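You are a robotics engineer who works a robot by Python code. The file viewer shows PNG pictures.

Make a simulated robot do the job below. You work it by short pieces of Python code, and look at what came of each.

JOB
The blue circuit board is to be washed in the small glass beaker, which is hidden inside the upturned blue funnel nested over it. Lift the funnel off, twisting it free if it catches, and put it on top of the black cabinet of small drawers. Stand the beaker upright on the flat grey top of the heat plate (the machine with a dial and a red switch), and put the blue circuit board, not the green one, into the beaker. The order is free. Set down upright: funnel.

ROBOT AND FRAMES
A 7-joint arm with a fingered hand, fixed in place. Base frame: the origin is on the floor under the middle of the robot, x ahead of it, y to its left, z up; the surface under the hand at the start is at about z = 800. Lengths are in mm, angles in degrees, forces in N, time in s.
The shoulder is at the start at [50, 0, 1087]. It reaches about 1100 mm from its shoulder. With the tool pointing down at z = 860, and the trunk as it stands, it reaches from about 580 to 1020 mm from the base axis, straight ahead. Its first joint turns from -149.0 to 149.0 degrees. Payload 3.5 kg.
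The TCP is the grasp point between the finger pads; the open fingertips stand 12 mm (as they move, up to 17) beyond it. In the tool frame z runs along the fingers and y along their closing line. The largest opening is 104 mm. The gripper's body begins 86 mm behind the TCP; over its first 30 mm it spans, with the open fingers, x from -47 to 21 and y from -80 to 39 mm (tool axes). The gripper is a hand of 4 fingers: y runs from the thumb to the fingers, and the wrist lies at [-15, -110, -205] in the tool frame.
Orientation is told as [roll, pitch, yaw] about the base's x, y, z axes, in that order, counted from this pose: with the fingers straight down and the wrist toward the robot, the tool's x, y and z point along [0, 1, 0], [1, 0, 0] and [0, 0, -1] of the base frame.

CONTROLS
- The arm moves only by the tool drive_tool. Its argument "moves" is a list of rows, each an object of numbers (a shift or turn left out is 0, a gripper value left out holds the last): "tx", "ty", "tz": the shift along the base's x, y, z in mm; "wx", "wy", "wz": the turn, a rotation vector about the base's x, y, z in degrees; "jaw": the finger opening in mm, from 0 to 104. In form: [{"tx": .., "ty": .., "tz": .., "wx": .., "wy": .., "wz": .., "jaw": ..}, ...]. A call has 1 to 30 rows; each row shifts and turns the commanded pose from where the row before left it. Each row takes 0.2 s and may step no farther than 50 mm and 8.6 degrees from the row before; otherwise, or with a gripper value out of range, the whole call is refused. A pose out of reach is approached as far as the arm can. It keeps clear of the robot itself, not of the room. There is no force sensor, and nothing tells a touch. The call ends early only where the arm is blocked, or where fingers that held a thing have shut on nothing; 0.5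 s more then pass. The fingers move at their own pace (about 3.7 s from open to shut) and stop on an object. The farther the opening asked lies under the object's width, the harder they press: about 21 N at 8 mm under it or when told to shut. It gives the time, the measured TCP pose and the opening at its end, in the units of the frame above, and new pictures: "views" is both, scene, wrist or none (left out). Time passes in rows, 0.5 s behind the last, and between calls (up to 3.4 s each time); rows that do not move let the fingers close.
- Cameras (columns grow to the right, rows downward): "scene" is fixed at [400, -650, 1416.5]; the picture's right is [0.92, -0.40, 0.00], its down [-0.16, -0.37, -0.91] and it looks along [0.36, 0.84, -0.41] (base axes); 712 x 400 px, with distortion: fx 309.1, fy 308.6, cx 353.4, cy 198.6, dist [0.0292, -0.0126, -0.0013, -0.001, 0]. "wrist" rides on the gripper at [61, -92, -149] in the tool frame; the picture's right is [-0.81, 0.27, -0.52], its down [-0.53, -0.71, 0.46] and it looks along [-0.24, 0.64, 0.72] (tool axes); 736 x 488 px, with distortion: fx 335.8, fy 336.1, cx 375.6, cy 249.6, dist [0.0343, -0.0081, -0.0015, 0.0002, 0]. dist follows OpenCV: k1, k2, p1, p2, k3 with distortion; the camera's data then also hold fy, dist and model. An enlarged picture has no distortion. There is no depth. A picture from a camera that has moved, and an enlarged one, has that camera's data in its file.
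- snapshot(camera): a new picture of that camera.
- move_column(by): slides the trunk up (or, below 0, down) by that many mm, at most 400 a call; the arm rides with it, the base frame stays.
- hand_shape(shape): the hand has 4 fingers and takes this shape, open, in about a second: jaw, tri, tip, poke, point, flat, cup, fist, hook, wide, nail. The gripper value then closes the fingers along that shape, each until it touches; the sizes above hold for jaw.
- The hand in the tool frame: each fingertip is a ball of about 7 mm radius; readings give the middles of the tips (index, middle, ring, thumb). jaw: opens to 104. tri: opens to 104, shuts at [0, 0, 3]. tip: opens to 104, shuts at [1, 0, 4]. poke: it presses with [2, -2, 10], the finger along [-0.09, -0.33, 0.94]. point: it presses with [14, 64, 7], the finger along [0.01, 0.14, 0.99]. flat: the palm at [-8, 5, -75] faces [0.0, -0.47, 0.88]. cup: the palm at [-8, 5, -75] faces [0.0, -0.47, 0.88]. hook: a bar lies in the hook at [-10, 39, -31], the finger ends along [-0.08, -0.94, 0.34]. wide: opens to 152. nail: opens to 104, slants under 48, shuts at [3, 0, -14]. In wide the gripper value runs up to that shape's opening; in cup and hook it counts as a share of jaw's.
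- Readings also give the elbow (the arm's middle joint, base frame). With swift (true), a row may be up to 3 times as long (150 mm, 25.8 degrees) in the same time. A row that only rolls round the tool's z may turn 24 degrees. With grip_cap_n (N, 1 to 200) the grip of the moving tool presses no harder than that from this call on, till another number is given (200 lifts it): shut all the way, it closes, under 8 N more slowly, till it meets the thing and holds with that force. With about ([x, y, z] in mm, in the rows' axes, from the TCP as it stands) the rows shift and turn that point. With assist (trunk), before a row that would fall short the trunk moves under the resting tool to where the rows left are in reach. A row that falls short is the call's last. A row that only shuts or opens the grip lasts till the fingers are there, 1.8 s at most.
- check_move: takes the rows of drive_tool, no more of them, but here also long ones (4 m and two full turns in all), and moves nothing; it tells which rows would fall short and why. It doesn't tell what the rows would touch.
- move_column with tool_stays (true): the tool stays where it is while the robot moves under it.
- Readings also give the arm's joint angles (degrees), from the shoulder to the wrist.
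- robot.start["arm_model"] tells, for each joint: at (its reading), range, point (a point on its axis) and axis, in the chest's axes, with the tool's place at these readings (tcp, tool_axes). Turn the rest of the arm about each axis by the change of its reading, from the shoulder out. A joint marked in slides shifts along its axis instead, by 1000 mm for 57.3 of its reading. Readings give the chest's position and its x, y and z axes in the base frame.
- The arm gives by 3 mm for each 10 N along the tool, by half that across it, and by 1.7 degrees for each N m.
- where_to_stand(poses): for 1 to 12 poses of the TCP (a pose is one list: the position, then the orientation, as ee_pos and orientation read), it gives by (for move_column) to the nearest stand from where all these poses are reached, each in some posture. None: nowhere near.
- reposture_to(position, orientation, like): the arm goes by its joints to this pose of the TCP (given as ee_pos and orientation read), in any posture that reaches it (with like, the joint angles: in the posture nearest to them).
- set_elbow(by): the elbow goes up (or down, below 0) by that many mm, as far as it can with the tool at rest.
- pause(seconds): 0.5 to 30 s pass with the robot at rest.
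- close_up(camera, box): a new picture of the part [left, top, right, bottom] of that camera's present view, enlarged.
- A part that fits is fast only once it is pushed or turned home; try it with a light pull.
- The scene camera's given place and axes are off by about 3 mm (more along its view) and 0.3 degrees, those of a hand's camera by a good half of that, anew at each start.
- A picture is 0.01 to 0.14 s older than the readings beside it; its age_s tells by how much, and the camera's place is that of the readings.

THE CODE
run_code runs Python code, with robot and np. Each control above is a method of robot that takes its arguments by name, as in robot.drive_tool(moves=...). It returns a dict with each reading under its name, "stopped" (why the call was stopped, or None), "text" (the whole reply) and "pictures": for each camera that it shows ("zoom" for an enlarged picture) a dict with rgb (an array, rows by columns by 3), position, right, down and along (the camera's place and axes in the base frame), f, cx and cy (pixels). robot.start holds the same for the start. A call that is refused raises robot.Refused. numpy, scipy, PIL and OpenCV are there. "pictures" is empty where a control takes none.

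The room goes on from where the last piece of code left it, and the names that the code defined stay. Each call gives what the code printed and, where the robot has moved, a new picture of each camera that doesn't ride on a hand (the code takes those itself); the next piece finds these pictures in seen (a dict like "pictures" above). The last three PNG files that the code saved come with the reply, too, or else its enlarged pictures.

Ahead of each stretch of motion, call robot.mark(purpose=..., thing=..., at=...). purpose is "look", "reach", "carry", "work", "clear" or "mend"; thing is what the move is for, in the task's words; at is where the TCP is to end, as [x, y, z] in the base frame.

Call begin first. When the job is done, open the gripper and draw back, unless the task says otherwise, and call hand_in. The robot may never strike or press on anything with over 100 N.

Request:
begin()

```text
The code runs in /workdir/runs/start0.
clock: 0.0
ee_pos: [782.3, -2.3, 1331.2]
orientation: [0.1, -0.1, 0.0]
width: 103.6
shape: jaw
fingertips: [[5.2, 58.3, 4.2], [-11.0, 58.7, 4.8], [-28.1, 59.2, -0.1], [-0.3, -58.9, 2.0]]
joint angles: [1.6, 125.7, 10.5, 10.5, 1.0, -88.7, -1.3]
elbow: [592.5, -19.1, 1477.4]
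trunk travel left (down, up): [-572.0, 138.0]
chest position: [-0.3, 1.0, 1087.0]
chest axes: [[1.0, -0.0002, 0.0002], [0.0002, 1.0, -0.0004], [-0.0002, 0.0004, 1.0]]
at 0 s; pictures: scene
```

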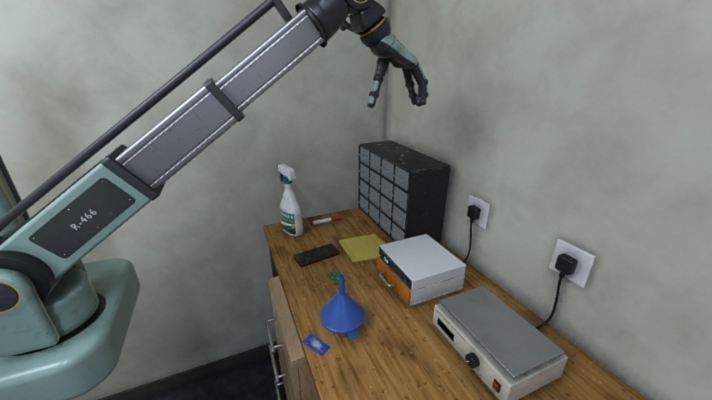

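```python
import numpy as np, cv2
from PIL import Image
print(robot.start.keys())
print(robot.start['text'])
print(robot.start['arm_model'])
w=robot.snapshot(camera='wrist')
W0=w['pictures']['wrist']
print({k:v for k,v in W0.items() if k!='rgb'})
Image.fromarray(W0['rgb']).save('w0.png')
z=robot.close_up(camera='scene',box=[285,255,405,365])
Z0=z['pictures']['zoom']
print({k:v for k,v in Z0.items() if k!='rgb'}, Z0['rgb'].shape)
Image.fromarray(Z0['rgb']).save('z0.png')
z=robot.close_up(camera='scene',box=[240,120,600,400])
Z1=z['pictures']['zoom']
Image.fromarray(Z1['rgb']).save('z1.png')
```

```text
dict_keys(['stopped', 'text', 'clock', 'ee_pos', 'orientation', 'width', 'shape', 'fingertips', 'joint angles', 'elbow', 'trunk travel left (down, up)', 'chest position', 'chest axes', 'pictures', 'arm_model'])
clock: 0.0
ee_pos: [782.3, -2.3, 1331.2]
orientation: [0.1, -0.1, 0.0]
width: 103.6
shape: jaw
fingertips: [[5.2, 58.3, 4.2], [-11.0, 58.7, 4.8], [-28.1, 59.2, -0.1], [-0.3, -58.9, 2.0]]
joint angles: [1.6, 125.7, 10.5, 10.5, 1.0, -88.7, -1.3]
elbow: [592.5, -19.1, 1477.4]
trunk travel left (down, up): [-572.0, 138.0]
chest position: [-0.3, 1.0, 1087.0]
chest axes: [[1.0, -0.0002, 0.0002], [0.0002, 1.0, -0.0004], [-0.0002, 0.0004, 1.0]]
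{'at': [1.64, 125.73, 10.54, 10.54, 0.98, -88.74, -1.32], 'range': [[-147.0, 147.0], [38.0, 138.0], [0.0, 14.0], [0.0, 14.0], [-164.0, 164.0], [-115.0, 115.0], [-172.0, 172.0]], 'point': [[50.2, -0.4, -129.4], [50.2, -0.4, 0.6], [426.8, -11.3, 271.5], [592.3, -16.0, 390.5], [592.3, -16.0, 390.5], [673.5, -18.4, 448.9], [712.6, -18.4, 397.0]], 'axis': [[-0.0002, 0.0004, -1.0], [-0.0285, -0.9996, -0.0004], [0.8116, -0.0234, 0.5837], [0.8116, -0.0234, 0.5837], [0.8116, -0.0234, 0.5837], [-0.0186, -0.9997, -0.0143], [0.6016, 0.0002, -0.7988]], 'slides': [False, False, True, True, False, False, False], 'tcp': [783.9, -3.3, 243.7], 'tool_axes': [[0.0002, 1.0, 0.0004], [1.0, -0.0002, -0.0002], [-0.0002, 0.0004, -1.0]]}
{'position': array([ 692.1,   59.5, 1478.5]), 'right': array([ 0.2753, -0.81  ,  0.5176]), 'down': array([-0.7138, -0.5329, -0.4542]), 'along': array([ 0.6439, -0.2444, -0.725 ]), 'f': 335.8, 'cx': 375.6, 'cy': 249.6, 'fy': 336.1, 'dist': array([ 0.0343, -0.0081, -0.0015,  0.0002,  0.    ]), 'model': 'radial', 'age_s': 0.032}
{'position': array([ 400. , -650. , 1416.5]), 'right': array([ 0.9173, -0.3981,  0.    ]), 'down': array([-0.1618, -0.3728, -0.9137]), 'along': array([ 0.3637,  0.8382, -0.4064]), 'f': 1123.2, 'cx': 386.3, 'cy': -204.9, 'age_s': 0.066} (398, 712, 3)
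at 0 s; pictures: w0.png, z0.png, z1.png
```

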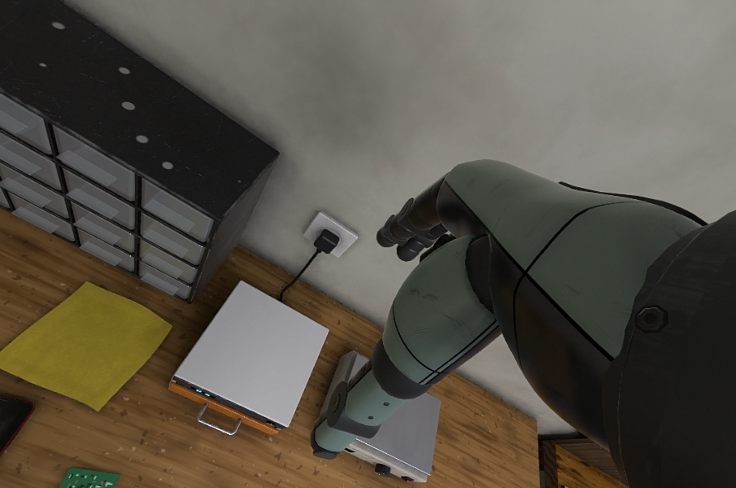

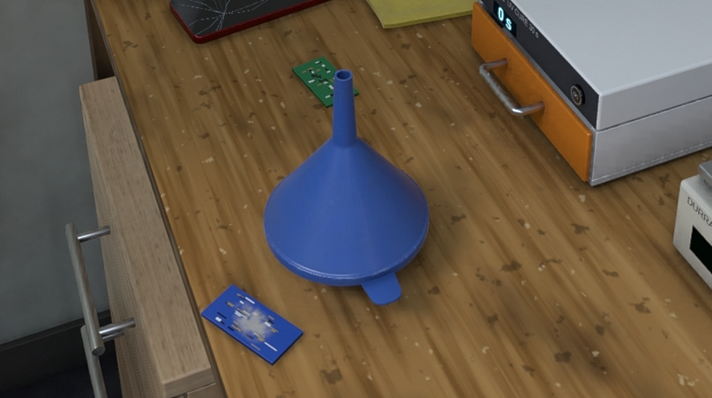

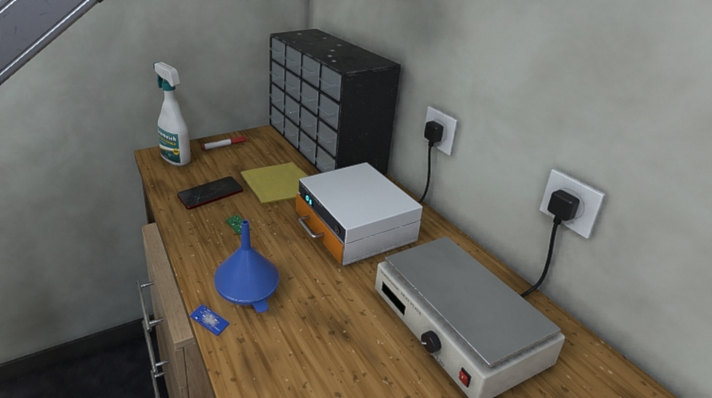

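```python
def ray(P,u,v):
    if 'dist' in P and P.get('dist') is not None:
        K=np.array([[P['f'],0,P['cx']],[0,P.get('fy',P['f']),P['cy']],[0,0,1]])
        x,y=cv2.undistortPoints(np.array([[[u,v]]],float),K,np.array(P['dist'],float))[0,0]
    else:
        x=(u-P['cx'])/P['f']; y=(v-P['cy'])/P.get('fy',P['f'])
    d=np.array(P['along'])+x*np.array(P['right'])+y*np.array(P['down'])
    return np.array(P['position'],float), d/np.linalg.norm(d)
def onz(P,u,v,z):
    o,d=ray(P,u,v); return o+d*(z-o[2])/d[2]
def proj(P,X):
    X=np.atleast_2d(np.array(X,float))-np.array(P['position'])
    c=np.stack([X@np.array(P['right']),X@np.array(P['down']),X@np.array(P['along'])],1)
    K=np.array([[P['f'],0,P['cx']],[0,P.get('fy',P['f']),P['cy']],[0,0,1]])
    d=np.array(P['dist'],float) if P.get('dist') is not None else np.zeros(5)
    return cv2.projectPoints(c,np.zeros(3),np.zeros(3),K,d)[0][:,0]
def tri(*obs):
    A=np.zeros((3,3));b=np.zeros(3);R=[]
    for P,u,v in obs:
        o,d=ray(P,u,v);M=np.eye(3)-np.outer(d,d);A+=M;b+=M@o;R.append((M,o))
    X=np.linalg.solve(A,b)
    return X.round(1),[round(float(np.linalg.norm(M@(X-o))),1) for M,o in R]
def zoom(cam,box,name=None):
    P=robot.close_up(camera=cam,box=box)['pictures']['zoom']
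    if name: Image.fromarray(P['rgb']).save(name)
    return P
S0=robot.start['pictures']['scene']
Za=zoom('scene',[350,130,470,200],'za.png')
Zb=zoom('scene',[420,280,580,400],'zb.png')
Zc=zoom('scene',[300,270,385,345],'zc.png')
# rough
print(tri((W0,279,153),(Z1,401,65)), tri((W0,218,218),(Z1,342,73)))
print(tri((W0,241,281),(Z1,366,162)), tri((W0,329,331),(Z1,422,207)),tri((W0,288,427),(Z1,346,231)))
print(tri((W0,99,411),(Z1,262,203)), tri((W0,87,282),(Z1,293,163)))
```

```text
(array([1092.4,  131. , 1094.3]), [2.1, 2.1]) (array([ 933.5,  134.9, 1096.1]), [0.4, 0.4])
(array([977.6,  76.3, 888.5]), [2.1, 2.1]) (array([ 976.8, -111.9,  887.1]), [2.1, 2.1]) (array([ 800.9, -111. ,  884.8]), [1.1, 1.1])
(array([737.5, 136.9, 802.2]), [2.9, 2.9]) (array([889.7, 277.1, 797.9]), [3.7, 3.7])
at 0 s; pictures: za.png, zb.png, zc.png
```

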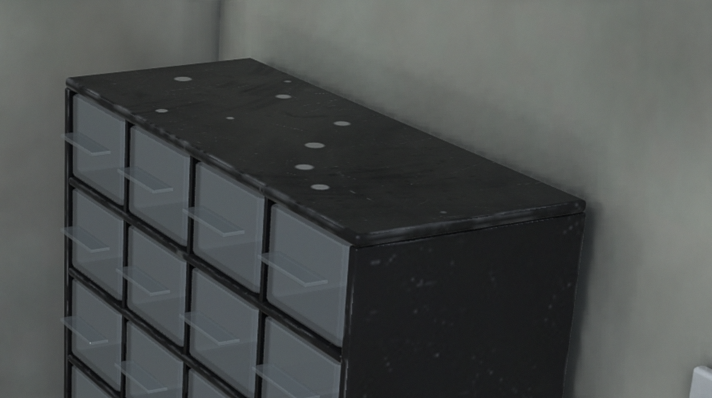

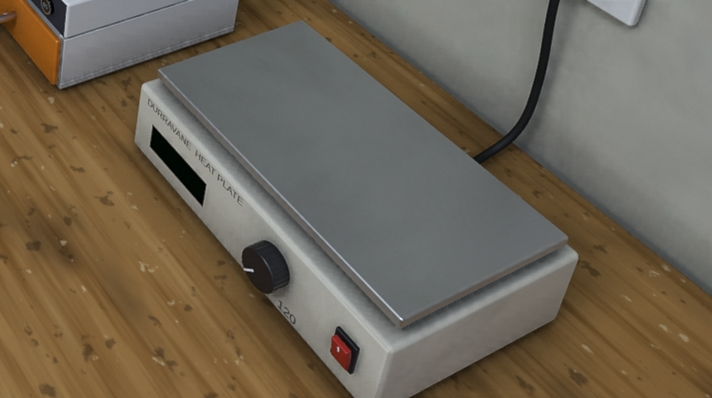

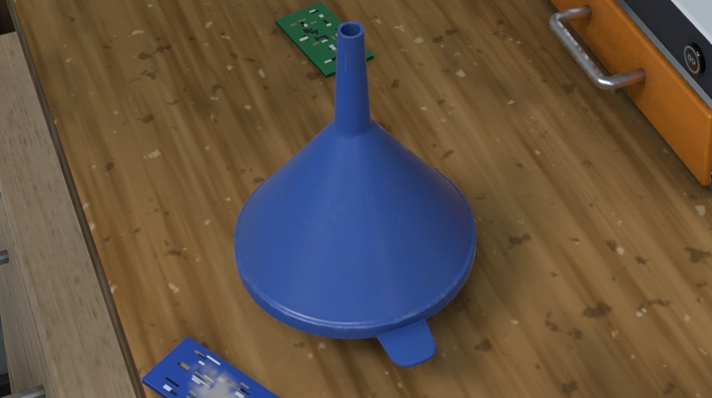

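```python
print('cab',[onz(Za,*p,1095).round() for p in [(66,80),(250,58),(586,203),(356,236)]])
Zd=zoom('scene',[296,328,336,360],'zd.png')
Ze=zoom('wrist',[300,330,460,488],'ze.png')
Zf=zoom('wrist',[0,0,300,240],'zf.png')
print('board',[onz(Z0,*p,801.5).round(1) for p in [(201,314),(233,284),(303,332),(272,363)]])
for p in [(234,245),(476,232),(355,339),(410,365),(377,339),(427,321)]:
    print(p,onz(Zc,*p,800).round(1))
print([onz(Zc,350,29,z).round(1) for z in (900,920,940,950)])
print([onz(Zc,352,128,z).round(1) for z in (860,870,880,890)])
```

```text
cab [array([ 935.,  525., 1095.]), array([1096.,  532., 1095.]), array([1095.,  132., 1095.]), array([ 937.,  136., 1095.])]
board [array([ 502.2, -106.9,  801.5]), array([528.5, -91.5, 801.5]), array([ 559.2, -147.1,  801.5]), array([ 533.5, -161.2,  801.5])]
(234, 245) [565.4 -44.6 800. ]
(476, 232) [679.4 -84.6 800. ]
(355, 339) [ 599.2 -122.5  800. ]
(410, 365) [ 616.8 -146.1  800. ]
(377, 339) [ 608.6 -126.5  800. ]
(427, 321) [ 634.2 -126.2  800. ]
[array([634.7, -29.9, 900. ]), array([625.7, -53.9, 920. ]), array([616.6, -77.9, 940. ]), array([612. , -89.9, 950. ])]
[array([625.8, -53.7, 860. ]), array([621.7, -64.4, 870. ]), array([617.7, -75.1, 880. ]), array([613.6, -85.8, 890. ])]
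at 0 s; pictures: zd.png, ze.png, zf.png
```

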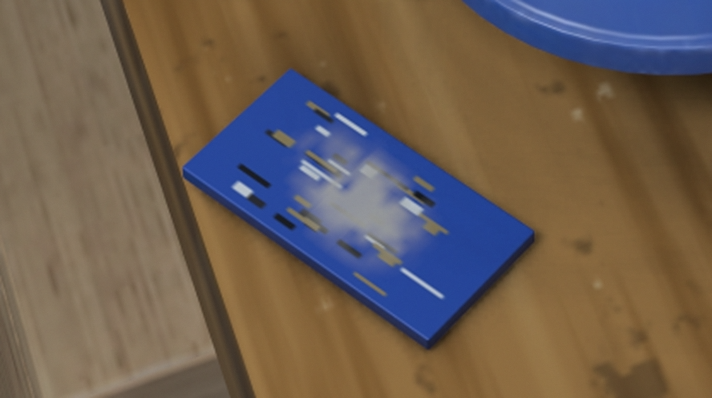

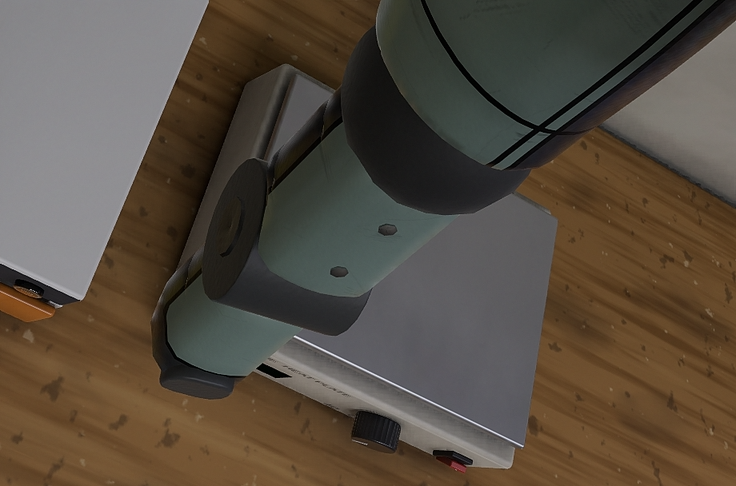

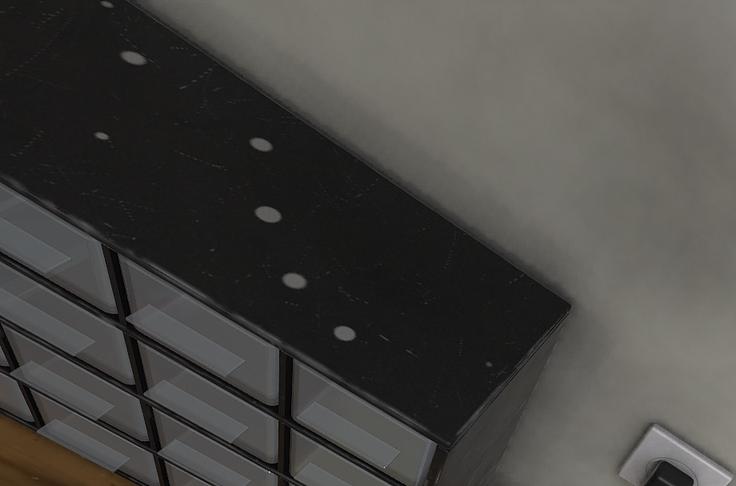

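```python
for a,b in [((344,333),(320,187)),((294,281),(304,167)),((268,214),(314,145.5)),((261,145),(342,123.5)),((133,58),(283,97)),((101,136),(230,118))]:
    print(tri((Zf,*a),(Za,*b)))
print('plate',tri((Ze,523,446),(Zb,402,322)),tri((Ze,557,218),(Zb,568,237)),tri((Ze,297,75),(Zb,302,20)))
print([onz(Zb,*p,880).round() for p in [(160,69),(302,20),(568,237),(402,322)]])
print('board',[onz(Zd,*p,802).round(1) for p in [(183,169),(290,69),(535,233),(429,341)]])
print('edge',[onz(Zd,*p,800).round(1) for p in [(121,0),(255,398)]])
def circ(c,r,n=90):
    t=np.linspace(0,2*np.pi,n); return np.stack([c[0]+r*np.cos(t),c[1]+r*np.sin(t),np.full(n,c[2])],1)
def overlay(P,curves,name,s=2):
    im=cv2.resize(P['rgb'],None,fx=s,fy=s,interpolation=cv2.INTER_CUBIC).copy()
    for c in curves:
        p=(proj(P,c)+0.5)*s-0.5
        if len(p)==1: cv2.circle(im,tuple(int(round(a)) for a in p[0]),3,(255,0,0),1)
        else: cv2.polylines(im,[(p*16).round().astype(np.int32)],False,(255,255,0),1,cv2.LINE_AA,4)
    Image.fromarray(im).save(name)
cx,cy=618.5,-73
overlay(Zc,[circ([cx,cy,800],59),circ([cx,cy,812],59),circ([cx,cy,877],8),circ([cx,cy,936],5.5)],'ov.png')
for p in [[1015,230,1215,0,0,0],[1015,230,1215,0,0,13],[618,-73,920,0,0,0],[531,-127,812,0,0,30],[531,-127,812,0,0,-60],[531,-127,812,0,0,120],[531,-127,812,0,0,-150],[880,-330,930,0,0,-20]]:
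    print(p,robot.where_to_stand(poses=[p])['text'])
```

```text
(array([ 961.7,  216.6, 1096.6]), [1.6, 1.6])
(array([ 974.7,  256.4, 1096.5]), [1.7, 1.7])
(array([1007. ,  296.5, 1096.1]), [1.4, 1.4])
(array([1052.2,  334.5, 1096.1]), [1.9, 1.9])
(array([1054. ,  415. , 1095.2]), [1.8, 1.8])
(array([ 989.7,  378.1, 1096. ]), [2.0, 2.0])
plate (array([ 830.4, -406.3,  875.7]), [1.0, 1.0]) (array([ 969.1, -406.1,  876. ]), [1.5, 1.5]) (array([ 968.9, -188. ,  876. ]), [2.1, 2.1])
[array([ 831., -191.,  880.]), array([ 967., -191.,  880.]), array([ 967., -408.,  880.]), array([ 828., -408.,  880.])]
board [array([ 502.3, -106.6,  802. ]), array([527.9, -91.7, 802. ]), array([ 559.4, -147.3,  802. ]), array([ 533.7, -161.7,  802. ])]
edge [array([501.9, -59.5, 800. ]), array([ 501.6, -158.9,  800. ])]
[1015, 230, 1215, 0, 0, 0] by: None
[1015, 230, 1215, 0, 0, 13] by: None
[618, -73, 920, 0, 0, 0] by: 0.0
[531, -127, 812, 0, 0, 30] by: 0.0
[531, -127, 812, 0, 0, -60] by: 0.0
[531, -127, 812, 0, 0, 120] by: 0.0
[531, -127, 812, 0, 0, -150] by: 0.0
[880, -330, 930, 0, 0, -20] by: 0.0
at 0 s; pictures: scene, ov.png
```

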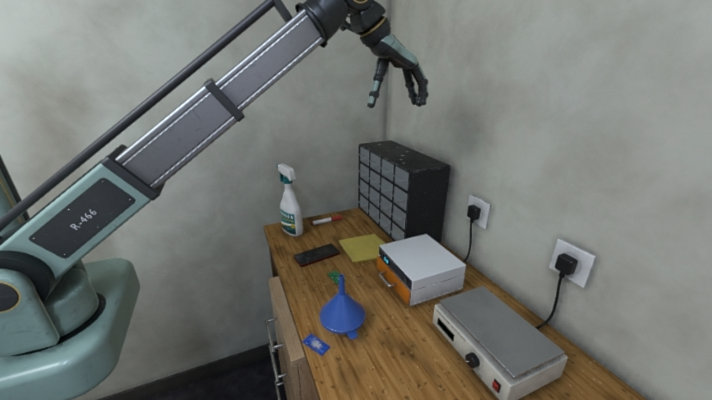

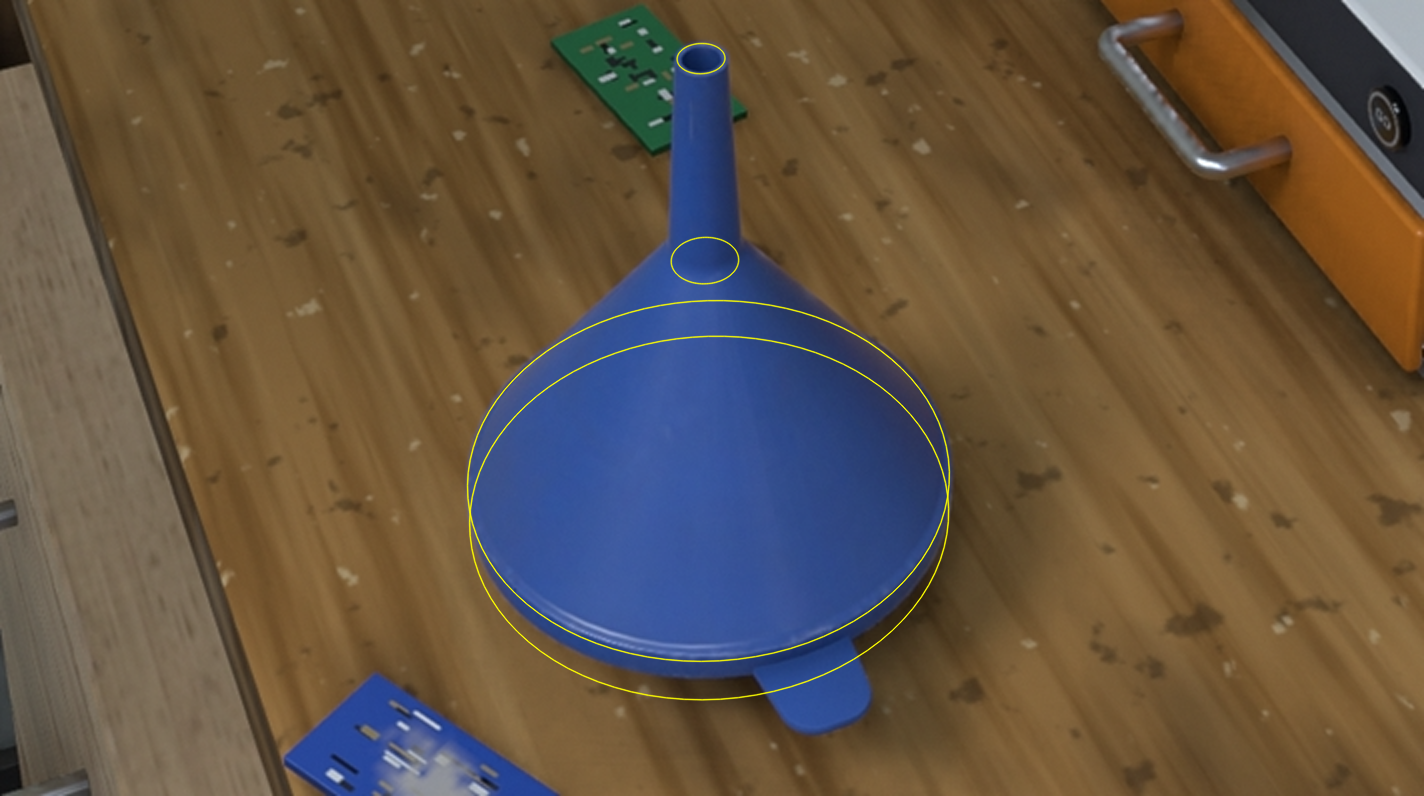

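```python
from scipy.spatial.transform import Rotation as Rot, Slerp
from scipy.interpolate import CubicSpline
R0=np.array([[0,1,0],[1,0,0],[0,0,-1.]]).T
def Rof(o): return Rot.from_euler('xyz',o,degrees=True).as_matrix()@R0
def ori(R): return Rot.from_matrix(R@R0.T).as_euler('xyz',degrees=True)
last=robot.start
def cur(): return np.array(last['ee_pos'],float),Rof(last['orientation'])
def bez(pts,s):
    p=[np.array(a,float) for a in pts]
    while len(p)>1: p=[a*(1-s)+b*s for a,b in zip(p[:-1],p[1:])]
    return p[0]
def plan(p1,R1=None,via=(),jaw=None,vmax=40,wmax=7,start=None,nmin=2,rspan=(0,1),ease=True):
    p0,Ra=cur() if start is None else start
    if R1 is None: R1=Ra
    pts=[p0]+list(via)+[p1]
    ss=np.linspace(0,1,400); C=np.array([bez(pts,s) for s in ss])
    L=np.r_[0,np.cumsum(np.linalg.norm(np.diff(C,axis=0),axis=1))]+ss*1e-6
    rv=Rot.from_matrix(R1@Ra.T).as_rotvec()
    for n in range(nmin,200):
        t=(np.arange(n)+.5)/n
        v=np.minimum(1,np.minimum(t,1-t)*n/min(2.5,n/2)) if ease else np.ones(n)
        u=np.r_[0,np.cumsum(v)]/v.sum()
        P=np.stack([np.interp(u*L[-1],L,C[:,k]) for k in range(3)],1)
        ur=np.clip((u-rspan[0])/(rspan[1]-rspan[0]),0,1)
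        dP=np.diff(P,axis=0); dW=np.degrees(np.outer(np.diff(ur),rv))
        if np.linalg.norm(dP,axis=1).max()<=vmax and np.linalg.norm(dW,axis=1).max()<=wmax: break
    rows=[dict(tx=float(a[0]),ty=float(a[1]),tz=float(a[2]),wx=float(b[0]),wy=float(b[1]),wz=float(b[2])) for a,b in zip(dP,dW)]
    if jaw is not None:
        for r in rows: r['jaw']=float(jaw)
    return rows
def go(rows,**k):
    global last
    last=robot.drive_tool(moves=rows,**k); print(len(rows),'rows;',last['text']); return last
for p in [[1010,220,1205,0,-5,10],[1010,220,1235,0,-5,10],[1010,220,1235,0,-3,10],[1010,220,1235,0,-7,10],[1005,210,1225,0,0,10]]:
    print(p,robot.where_to_stand(poses=[p])['text'])
rows=plan([612,-72,1010],Rof([0,-5,-7]),via=[[620,-70,1200]],jaw=50)
print(len(rows),robot.check_move(moves=rows)['text'])
```

```text
[1010, 220, 1205, 0, -5, 10] by: None
[1010, 220, 1235, 0, -5, 10] by: None
[1010, 220, 1235, 0, -3, 10] by: None
[1010, 220, 1235, 0, -7, 10] by: None
[1005, 210, 1225, 0, 0, 10] by: None
12 every row is in reach
fingertips at the last pose, as now bent (base frame): [[672.0, -74.0, 1011.0], [671.0, -91.0, 1010.0], [668.0, -107.0, 1014.0], [555.0, -65.0, 1002.0]]
at 0 s; pictures: scene
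```

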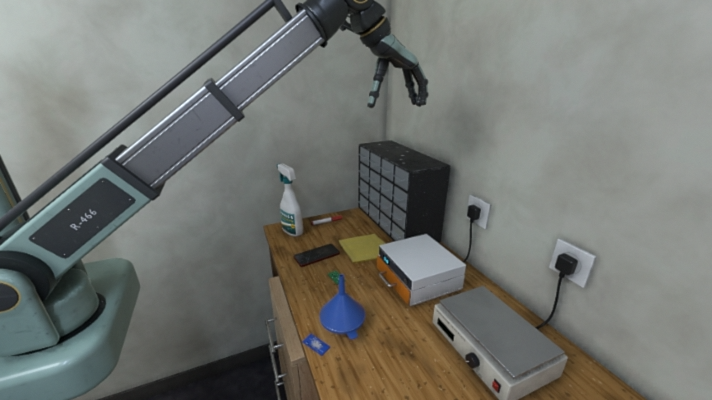

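```python
for pit in (-8,-10,-12,-15,-20,-25):
    print(pit,[robot.where_to_stand(poses=[[x,y,z,0,pit,10]])['text'] for x,y,z in [(1005,205,1205),(1005,205,1235),(1012,220,1205),(1012,220,1235)]])
def longmove(p1,R1,start=None):
    p0,Ra=cur() if start is None else start
    w=np.degrees(Rot.from_matrix(R1@Ra.T).as_rotvec()); d=np.array(p1)-p0
    return [dict(tx=d[0],ty=d[1],tz=d[2],wx=w[0],wy=w[1],wz=w[2])]
for pit in (-5,-8,-12):
    print(robot.check_move(moves=longmove([1010,215,1215-135],Rof([0,pit,10])))['text'])
    print(robot.check_move(moves=longmove([1010,215,1215],Rof([0,pit,10])))['text'])
```

```text
-8 ['by: None', 'by: None', 'by: None', 'by: None']
-10 ['by: None', 'by: None', 'by: None', 'by: None']
-12 ['by: None', 'by: None', 'by: None', 'by: None']
-15 ['by: None', 'by: None', 'by: None', 'by: None']
-20 ['by: None', 'by: None', 'by: None', 'by: None']
-25 ['by: 100.0', 'by: 100.0', 'by: 100.0', 'by: None']
would fall short: row 1 (row 1: joint 3, 4 at its end (1 is at the shoulder); short by 6.0 mm and 0.0 degrees; the last pose is in reach with the trunk moved by 50.0 mm; with assist the robot looks for a place from which the rows are in reach)
fingertips at the last pose, as now bent (base frame): [[1067.0, 230.0, 1081.0], [1071.0, 214.0, 1080.0], [1074.0, 197.0, 1084.0], [954.0, 204.0, 1072.0]]
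would fall short: row 1 (row 1: joint 3, 4 at its end (1 is at the shoulder); short by 73.0 mm and 3.0 degrees; no clear posture reaches the last pose from here; with assist the robot looks for a place from which the rows are in reach)
fingertips at the last pose, as now bent (base frame): [[1067.0, 230.0, 1216.0], [1071.0, 214.0, 1215.0], [1074.0, 197.0, 1219.0], [954.0, 204.0, 1207.0]]
every row is in reach
fingertips at the last pose, as now bent (base frame): [[1067.0, 230.0, 1084.0], [1071.0, 214.0, 1083.0], [1074.0, 197.0, 1087.0], [954.0, 204.0, 1069.0]]
would fall short: row 1 (row 1: joint 3, 4 at its end (1 is at the shoulder); short by 56.0 mm and 2.0 degrees; no clear posture reaches the last pose from here; with assist the robot looks for a place from which the rows are in reach)
fingertips at the last pose, as now bent (base frame): [[1067.0, 230.0, 1219.0], [1071.0, 214.0, 1218.0], [1074.0, 197.0, 1222.0], [954.0, 204.0, 1204.0]]
every row is in reach
fingertips at the last pose, as now bent (base frame): [[1067.0, 230.0, 1088.0], [1071.0, 214.0, 1087.0], [1073.0, 197.0, 1091.0], [955.0, 205.0, 1065.0]]
would fall short: row 1 (row 1: joint 3, 4 at its end (1 is at the shoulder); short by 29.0 mm and 1.0 degrees; the last pose is in reach with the trunk moved by 100.0 mm; with assist the robot looks for a place from which the rows are in reach)
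fingertips at the last pose, as now bent (base frame): [[1067.0, 230.0, 1223.0], [1071.0, 214.0, 1222.0], [1073.0, 197.0, 1226.0], [955.0, 205.0, 1200.0]]
at 0 s; pictures: scene
```

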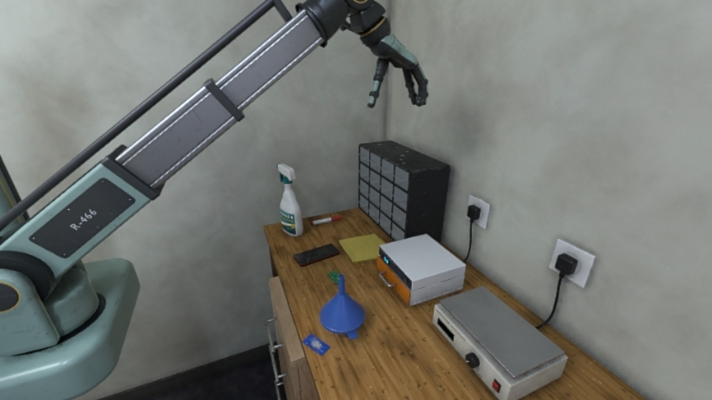

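```python
robot.mark(purpose='reach',thing='blue funnel',at=[618,-73,915])
last=robot.hand_shape(shape='tri'); print(last['text'])
rows=plan([614,-72,1000],Rof([0,-8,-7]),via=[[620,-70,1180]],jaw=48,vmax=45)
r=go(rows,views='wrist')
W1=r['pictures']['wrist']; Image.fromarray(W1['rgb']).save('w1.png')
```

```text
clock: 0.9
ee_pos: [782.3, -2.1, 1331.2]
orientation: [0.1, -0.1, 0.0]
width: 101.9
shape: tri
fingertips: [[8.2, 57.7, 2.5], [-9.2, 58.8, 3.2], [-25.3, -7.3, -49.7], [-0.3, -58.9, 2.0]]
joint angles: [1.6, 125.7, 10.5, 10.5, 1.0, -88.7, -1.3]
elbow: [591.1, -15.6, 1478.8]
trunk travel left (down, up): [-572.0, 138.0]
chest position: [-0.3, 1.0, 1087.0]
chest axes: [[1.0, 0.0, 0.0002], [0.0, 1.0, -0.0004], [-0.0002, 0.0004, 1.0]]
12 rows; clock: 4.4
ee_pos: [616.1, -73.1, 999.6]
orientation: [0.1, -7.8, -6.8]
width: 48.0
shape: tri
fingertips: [[9.3, 31.0, 4.2], [-9.1, 30.9, 3.9], [-25.3, -6.2, -55.1], [0.0, -32.6, 2.9]]
joint angles: [9.6, 103.2, 1.3, 1.3, 2.3, -58.4, -3.2]
elbow: [383.2, -57.2, 1167.4]
joints allow a turn about the tool's z of: [110.0, -120.0]
trunk travel left (down, up): [-572.0, 138.0]
chest position: [-0.6, 0.9, 1087.0]
chest axes: [[1.0, 0.0, 0.0005], [0.0, 1.0, -0.0003], [-0.0005, 0.0003, 1.0]]
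at 4 s; pictures: scene, w1.png
```

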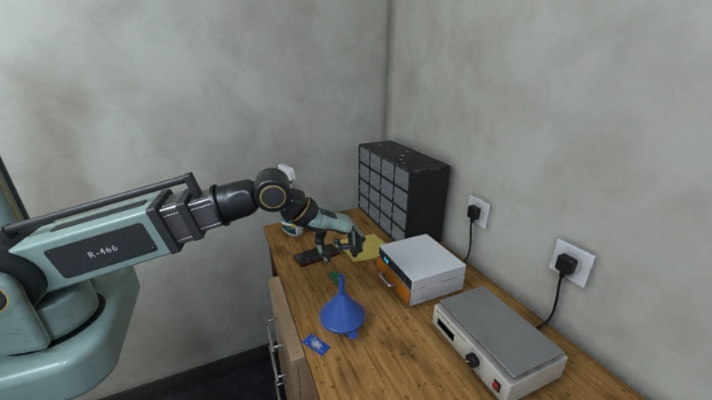

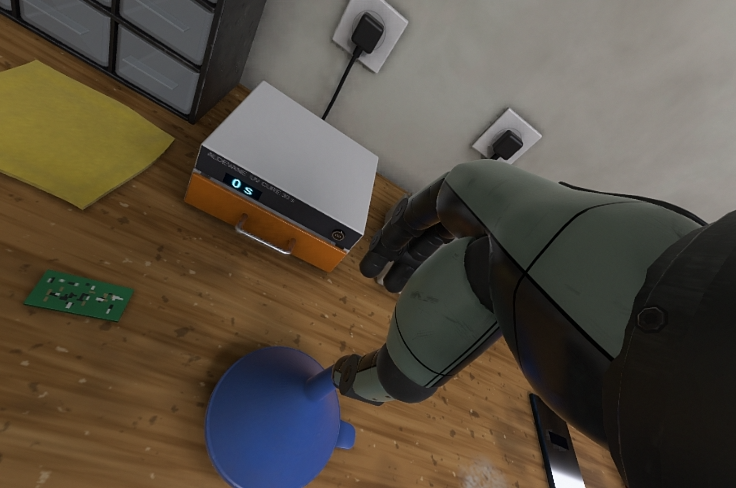

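```python
Zg=zoom('wrist',[190,330,400,488],'zg.png')
Zh=zoom('wrist',[10,255,150,335],'zh.png')
Zi=zoom('scene',[295,225,385,295],'zi.png')
```

```text
at 4 s; pictures: zg.png, zh.png, zi.png
```

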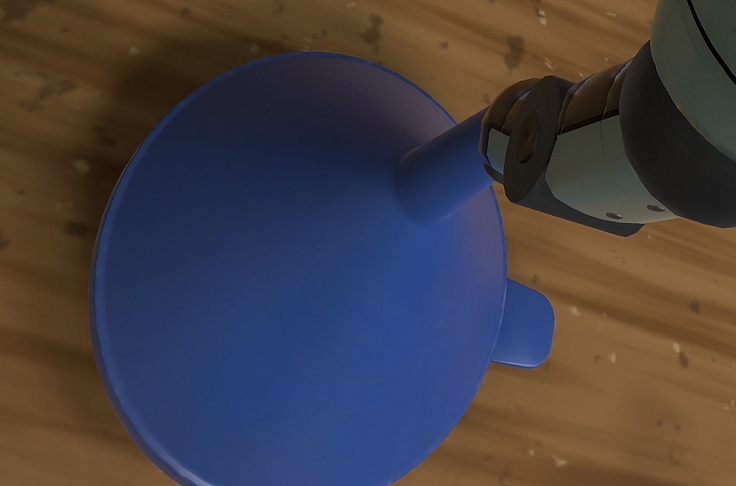

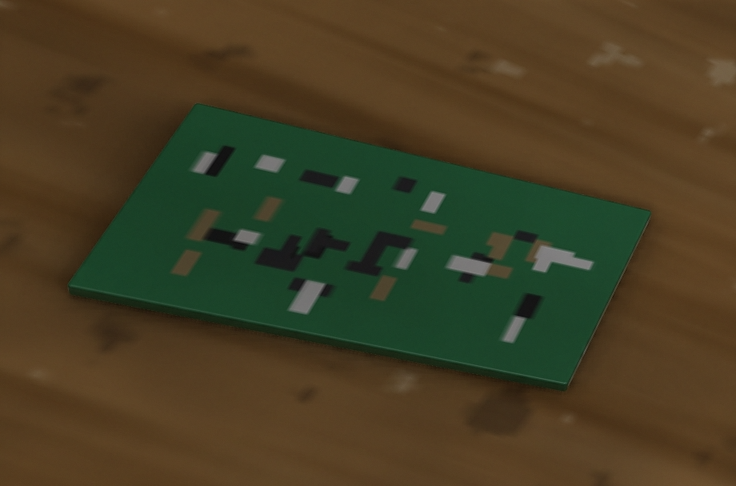

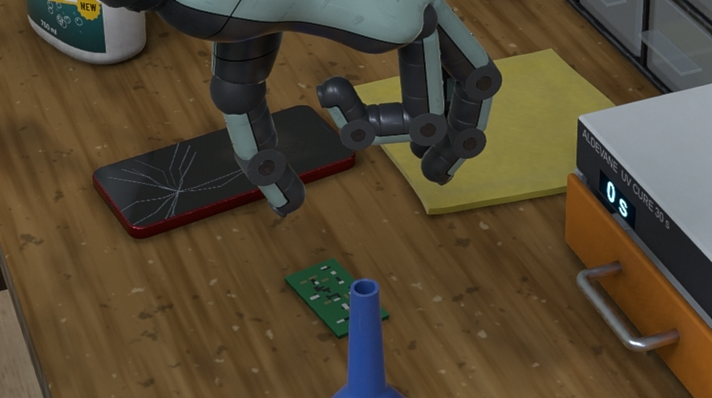

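```python
from scipy.optimize import least_squares
print('green',tri((Zh,70,287),(Zc,276,20)),tri((Zh,197,103),(Zc,321,2)),tri((Zh,567,383),(Zc,326,74)),tri((Zh,651,212),(Zc,373,55)))
print('green wrist',[onz(Zh,*p,802.5).round(1) for p in [(70,287),(197,103),(567,383),(651,212)]])
print('green scene',[onz(Zc,*p,802.5).round(1) for p in [(276,20),(321,2),(326,74),(373,55)]])
print('spout base',tri((Zg,428,184),(Zc,352,124)))
print('tab',tri((Zg,555,330),(Zc,420,362)))
rimW=[(310,52),(200,91),(130,162),(96,260),(97,340),(130,430),(450,428),(495,340),(507,260),(440,103)]
rimS=[(234,245),(476,232),(240,218),(468,205)]
rimSb=[(355,339),(300,331),(260,307),(445,308)]
def f(x):
    e=[np.linalg.norm(onz(Zg,*p,x[2]+6)[:2]-x[:2])-x[3] for p in rimW]
    e+=[np.linalg.norm(onz(Zc,*p,x[2]+6)[:2]-x[:2])-x[3] for p in rimS]
    e+=[np.linalg.norm(onz(Zc,*p,x[2])[:2]-x[:2])-x[3] for p in rimSb]
    return e
s=least_squares(f,[618,-73,806,59]);print(s.x,np.round(s.fun,1))
def tips(r=None):
    r=r or last
    return np.array(r['ee_pos'])+np.array(r['fingertips'])@Rof(r['orientation']).T
cx,cy,cz,rr=s.x
cs=[circ([cx,cy,cz],rr),circ([cx,cy,cz+7],rr),circ([cx,cy,cz+72],8),circ([cx,cy,cz+129],5.5)]
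overlay(Zg,cs,'ov1.png',1); overlay(Zc,cs,'ov2.png',1)
overlay(Zi,[[t] for t in tips()],'ov3.png')
```

```text
green (array([642.1, 118. , 797.5]), [1.6, 1.6]) (array([673.5, 123.8, 797.4]), [1.1, 1.1]) (array([651.8,  58.2, 799.3]), [1.3, 1.3]) (array([683.1,  63.7, 798.7]), [1.1, 1.1])
green wrist [array([638.6, 116.1, 802.5]), array([669.9, 121.7, 802.5]), array([649.1,  57.6, 802.5]), array([680. ,  62.8, 802.5])]
green scene [array([641.9, 112.4, 802.5]), array([672.4, 118. , 802.5]), array([651.9,  55.1, 802.5]), array([682.6,  59.9, 802.5])]
spout base (array([611.1, -91.3, 897.3]), [0.5, 0.5])
tab (array([ 611.2, -169.1,  827.6]), [0.5, 0.5])
[611.33057804 -90.96208182 824.99972792  57.45860483] [-1.2 -1.5  0.1  0.8  1.4  2.4  0.8  0.3  0.5 -0.6 -1.   0.9 -1.6  0.7
 -0.9 -0.8 -1.   0.6]
at 4 s; pictures: ov1.png, ov2.png, ov3.png
```

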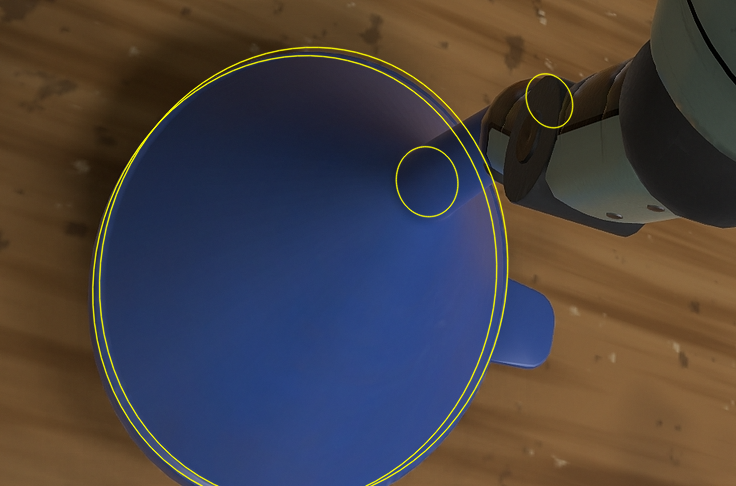

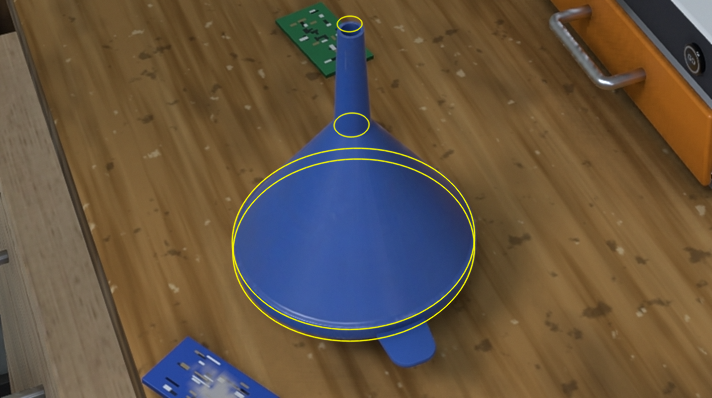

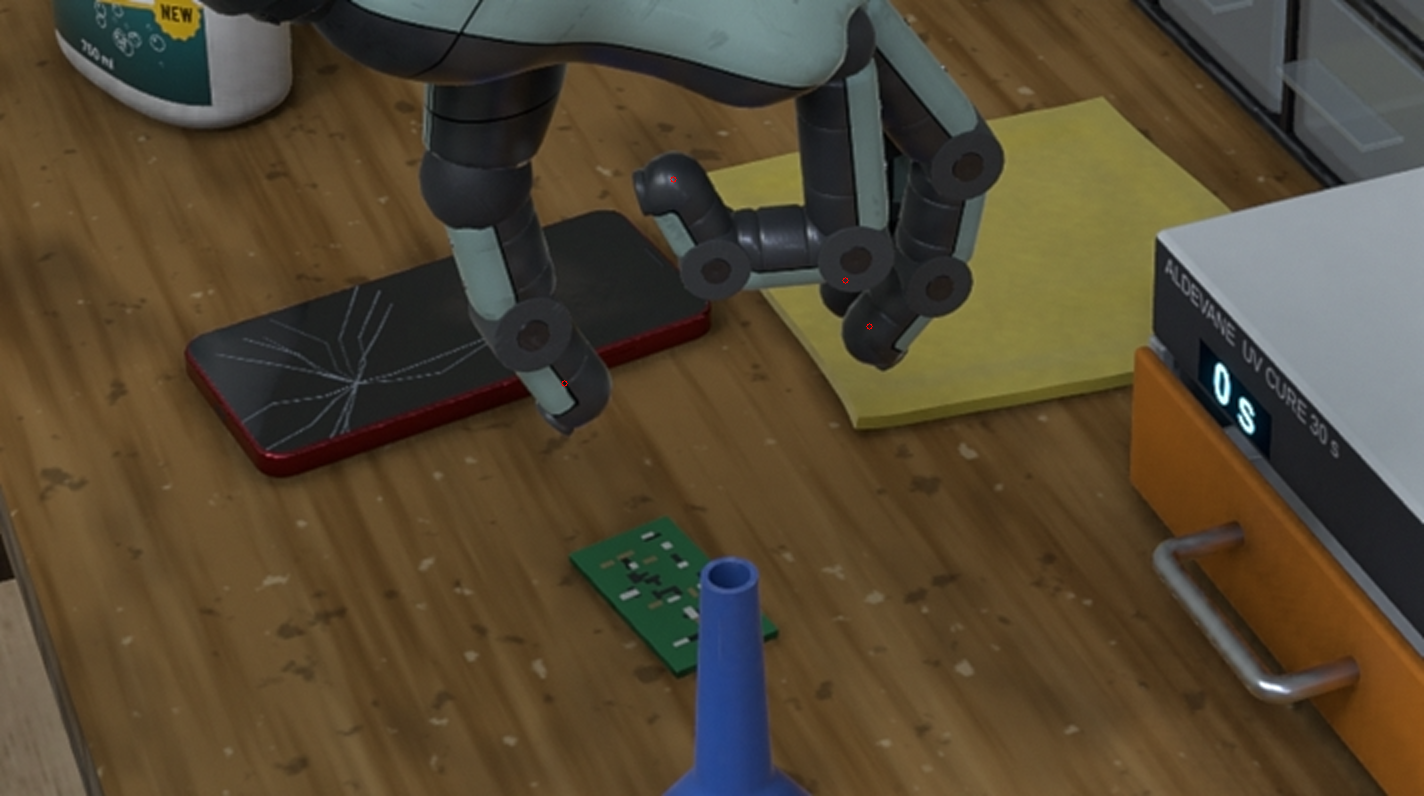

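```python
robot.mark(purpose='reach',thing='blue funnel',at=[610,-90.7,922])
rows=plan([610,-90.7,922],Rof([0,-8,-7]),via=[[610,-90.7,985],[610,-90.7,965]],jaw=34,vmax=22)
r=go(rows,views='wrist')
Zg=zoom('wrist',[260,240,460,400],'zg.png')
Zi=zoom('scene',[305,250,385,320],'zi.png')
```

```text
7 rows; clock: 6.3
ee_pos: [610.2, -89.6, 923.2]
orientation: [0.0, -7.9, -7.1]
width: 34.7
shape: tri
fingertips: [[8.4, 23.9, 4.8], [-8.6, 23.9, 3.5], [-25.3, -6.2, -55.1], [-0.8, -25.2, 2.3]]
joint angles: [11.7, 93.2, 0.9, 0.9, 4.2, -48.5, -6.0]
elbow: [374.3, -67.9, 1104.1]
joints allow a turn about the tool's z of: [130.0, -130.0]
trunk travel left (down, up): [-572.0, 138.0]
chest position: [-0.7, 0.9, 1087.0]
chest axes: [[1.0, 0.0, 0.0005], [0.0, 1.0, -0.0003], [-0.0005, 0.0003, 1.0]]
at 6 s; pictures: scene, zg.png, zi.png
```

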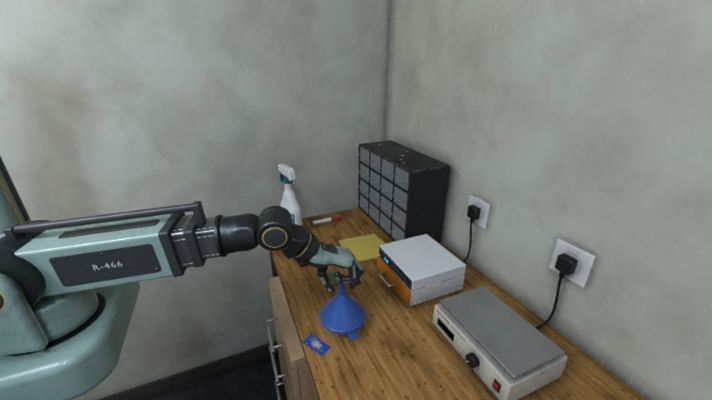

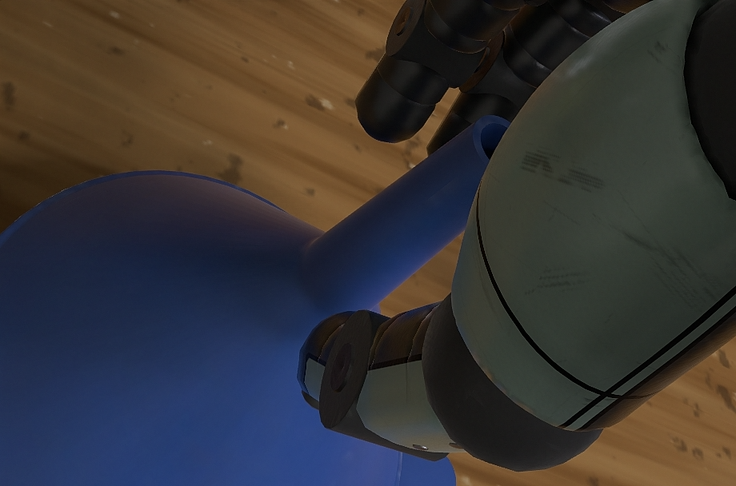

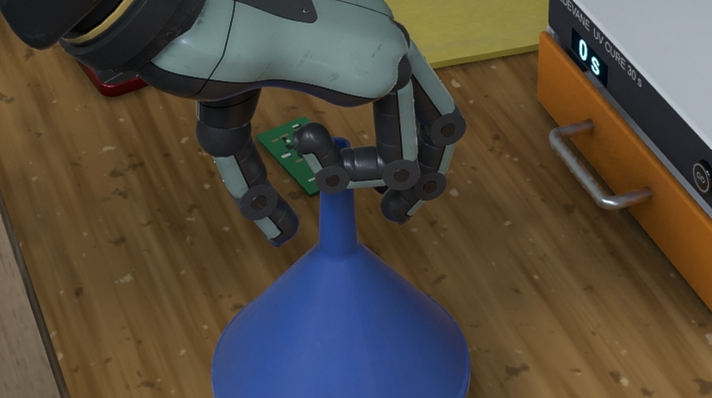

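```python
print(tips())
cx,cy,cz=611,-91,826
cs=[circ([cx,cy,cz+7],57.5),circ([cx,cy,cz+71],8),circ([cx,cy,cz+125],5.5)]+[[t] for t in tips()]
overlay(Zg,cs,'ov1.png',1); overlay(Zi,cs,'ov2.png',1)
print(tri((Zg,498,143),(Zc,350,29)))
```

```text
[[ 635.38457613  -84.27199533  921.73047923]
 [ 633.10604323 -101.11955342  923.01814153]
 [ 593.46369199 -113.01088373  976.92491524]
 [ 585.64538001  -87.34774226  917.45822567]]
(array([611.8, -90.1, 950. ]), [0.2, 0.2])
at 6 s; pictures: ov1.png, ov2.png
```

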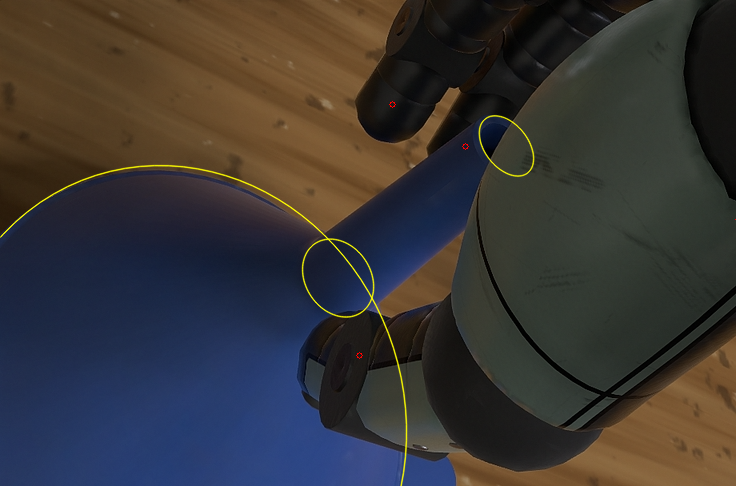

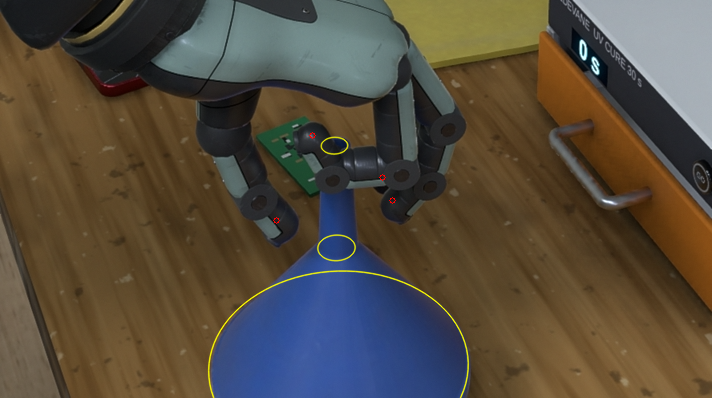

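```python
r=go([dict(jaw=0)],grip_cap_n=12)
Zg=zoom('wrist',[200,240,460,460],'zg.png')
Zi=zoom('scene',[300,260,385,350],'zi.png')
```

```text
1 rows; clock: 8.6
ee_pos: [610.1, -89.6, 923.1]
orientation: [0.0, -7.8, -7.1]
width: 10.2
shape: tri
fingertips: [[9.6, 10.7, 3.2], [-9.2, 11.4, 4.5], [-25.3, -7.3, -62.3], [1.7, -12.9, 2.1]]
joint angles: [11.7, 93.2, 0.9, 0.9, 4.1, -48.6, -5.9]
elbow: [374.3, -67.9, 1104.1]
joints allow a turn about the tool's z of: [130.0, -130.0]
trunk travel left (down, up): [-572.0, 138.0]
chest position: [-0.7, 0.9, 1087.0]
chest axes: [[1.0, 0.0, 0.0005], [0.0, 1.0, -0.0003], [-0.0005, 0.0003, 1.0]]
at 9 s; pictures: scene, zg.png, zi.png
```

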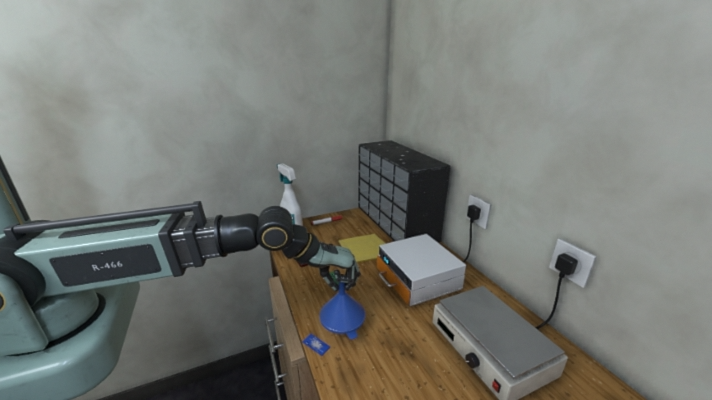

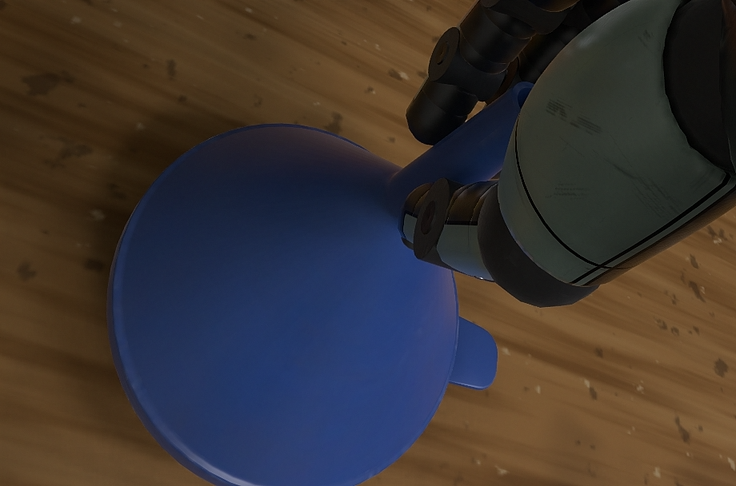

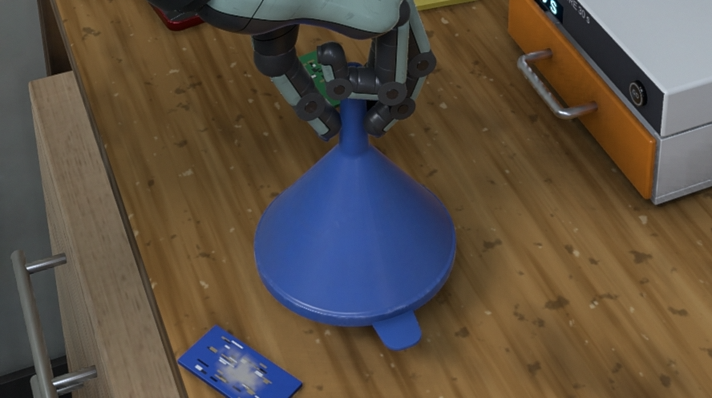

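```python
robot.mark(purpose='carry',thing='blue funnel',at=[1007,210,1193])
r=go([dict(tz=3),dict(tz=5),dict(tz=5),dict(tz=3)])
Zg2=zoom('wrist',[200,240,460,460],'zg.png')
Zi=zoom('scene',[300,260,385,350],'zi.png')
```

```text
4 rows; clock: 9.8
ee_pos: [609.0, -90.8, 939.2]
orientation: [0.0, -7.9, -7.2]
width: 10.2
shape: tri
fingertips: [[9.6, 10.7, 3.2], [-9.2, 11.4, 4.5], [-24.7, -4.5, -65.3], [1.7, -12.9, 2.1]]
joint angles: [11.8, 95.2, 0.9, 0.9, 4.2, -50.6, -5.9]
elbow: [373.0, -68.7, 1116.8]
joints allow a turn about the tool's z of: [130.0, -130.0]
trunk travel left (down, up): [-572.0, 138.0]
chest position: [-0.6, 0.9, 1087.0]
chest axes: [[1.0, 0.0, 0.0005], [0.0, 1.0, -0.0003], [-0.0005, 0.0003, 1.0]]
at 10 s; pictures: scene, zg.png, zi.png
```

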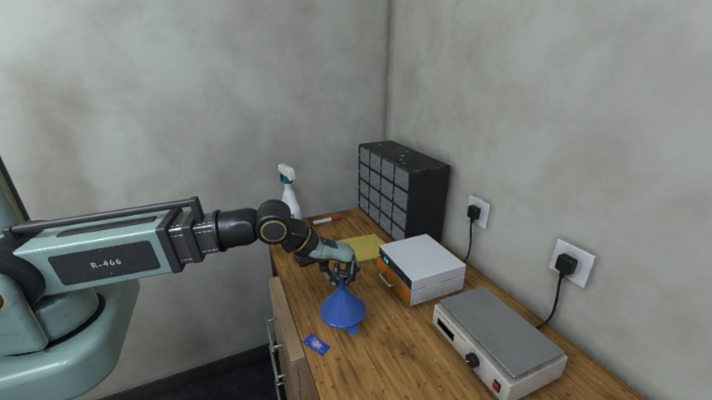

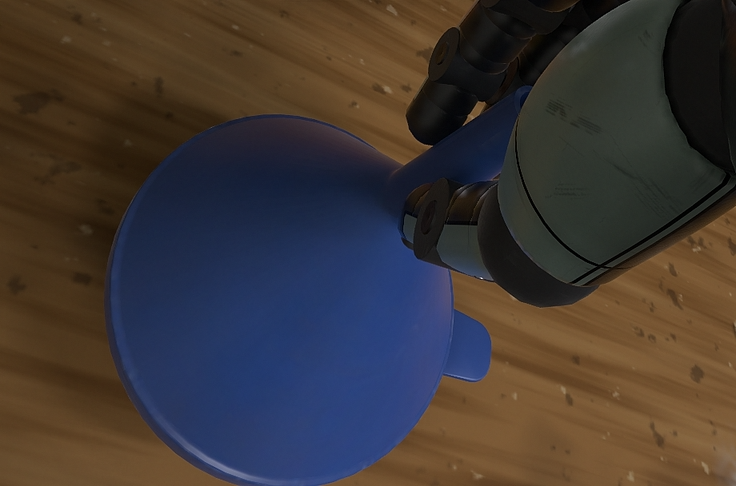

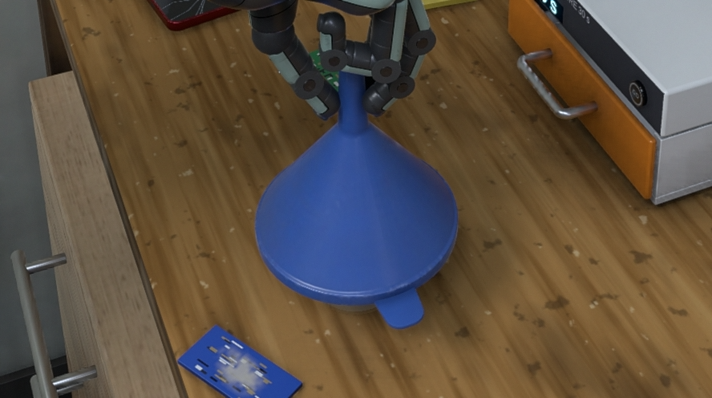

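```python
Zj=zoom('scene',[320,310,368,342],'zj.png')
overlay(Zj,[circ([611.5,-91,800],25)],'ov1.png',1)
print(onz(Zi,352,311,800))
```

```text
[ 601.7585411  -111.34924186  800.        ]
at 10 s; pictures: zj.png, ov1.png
```

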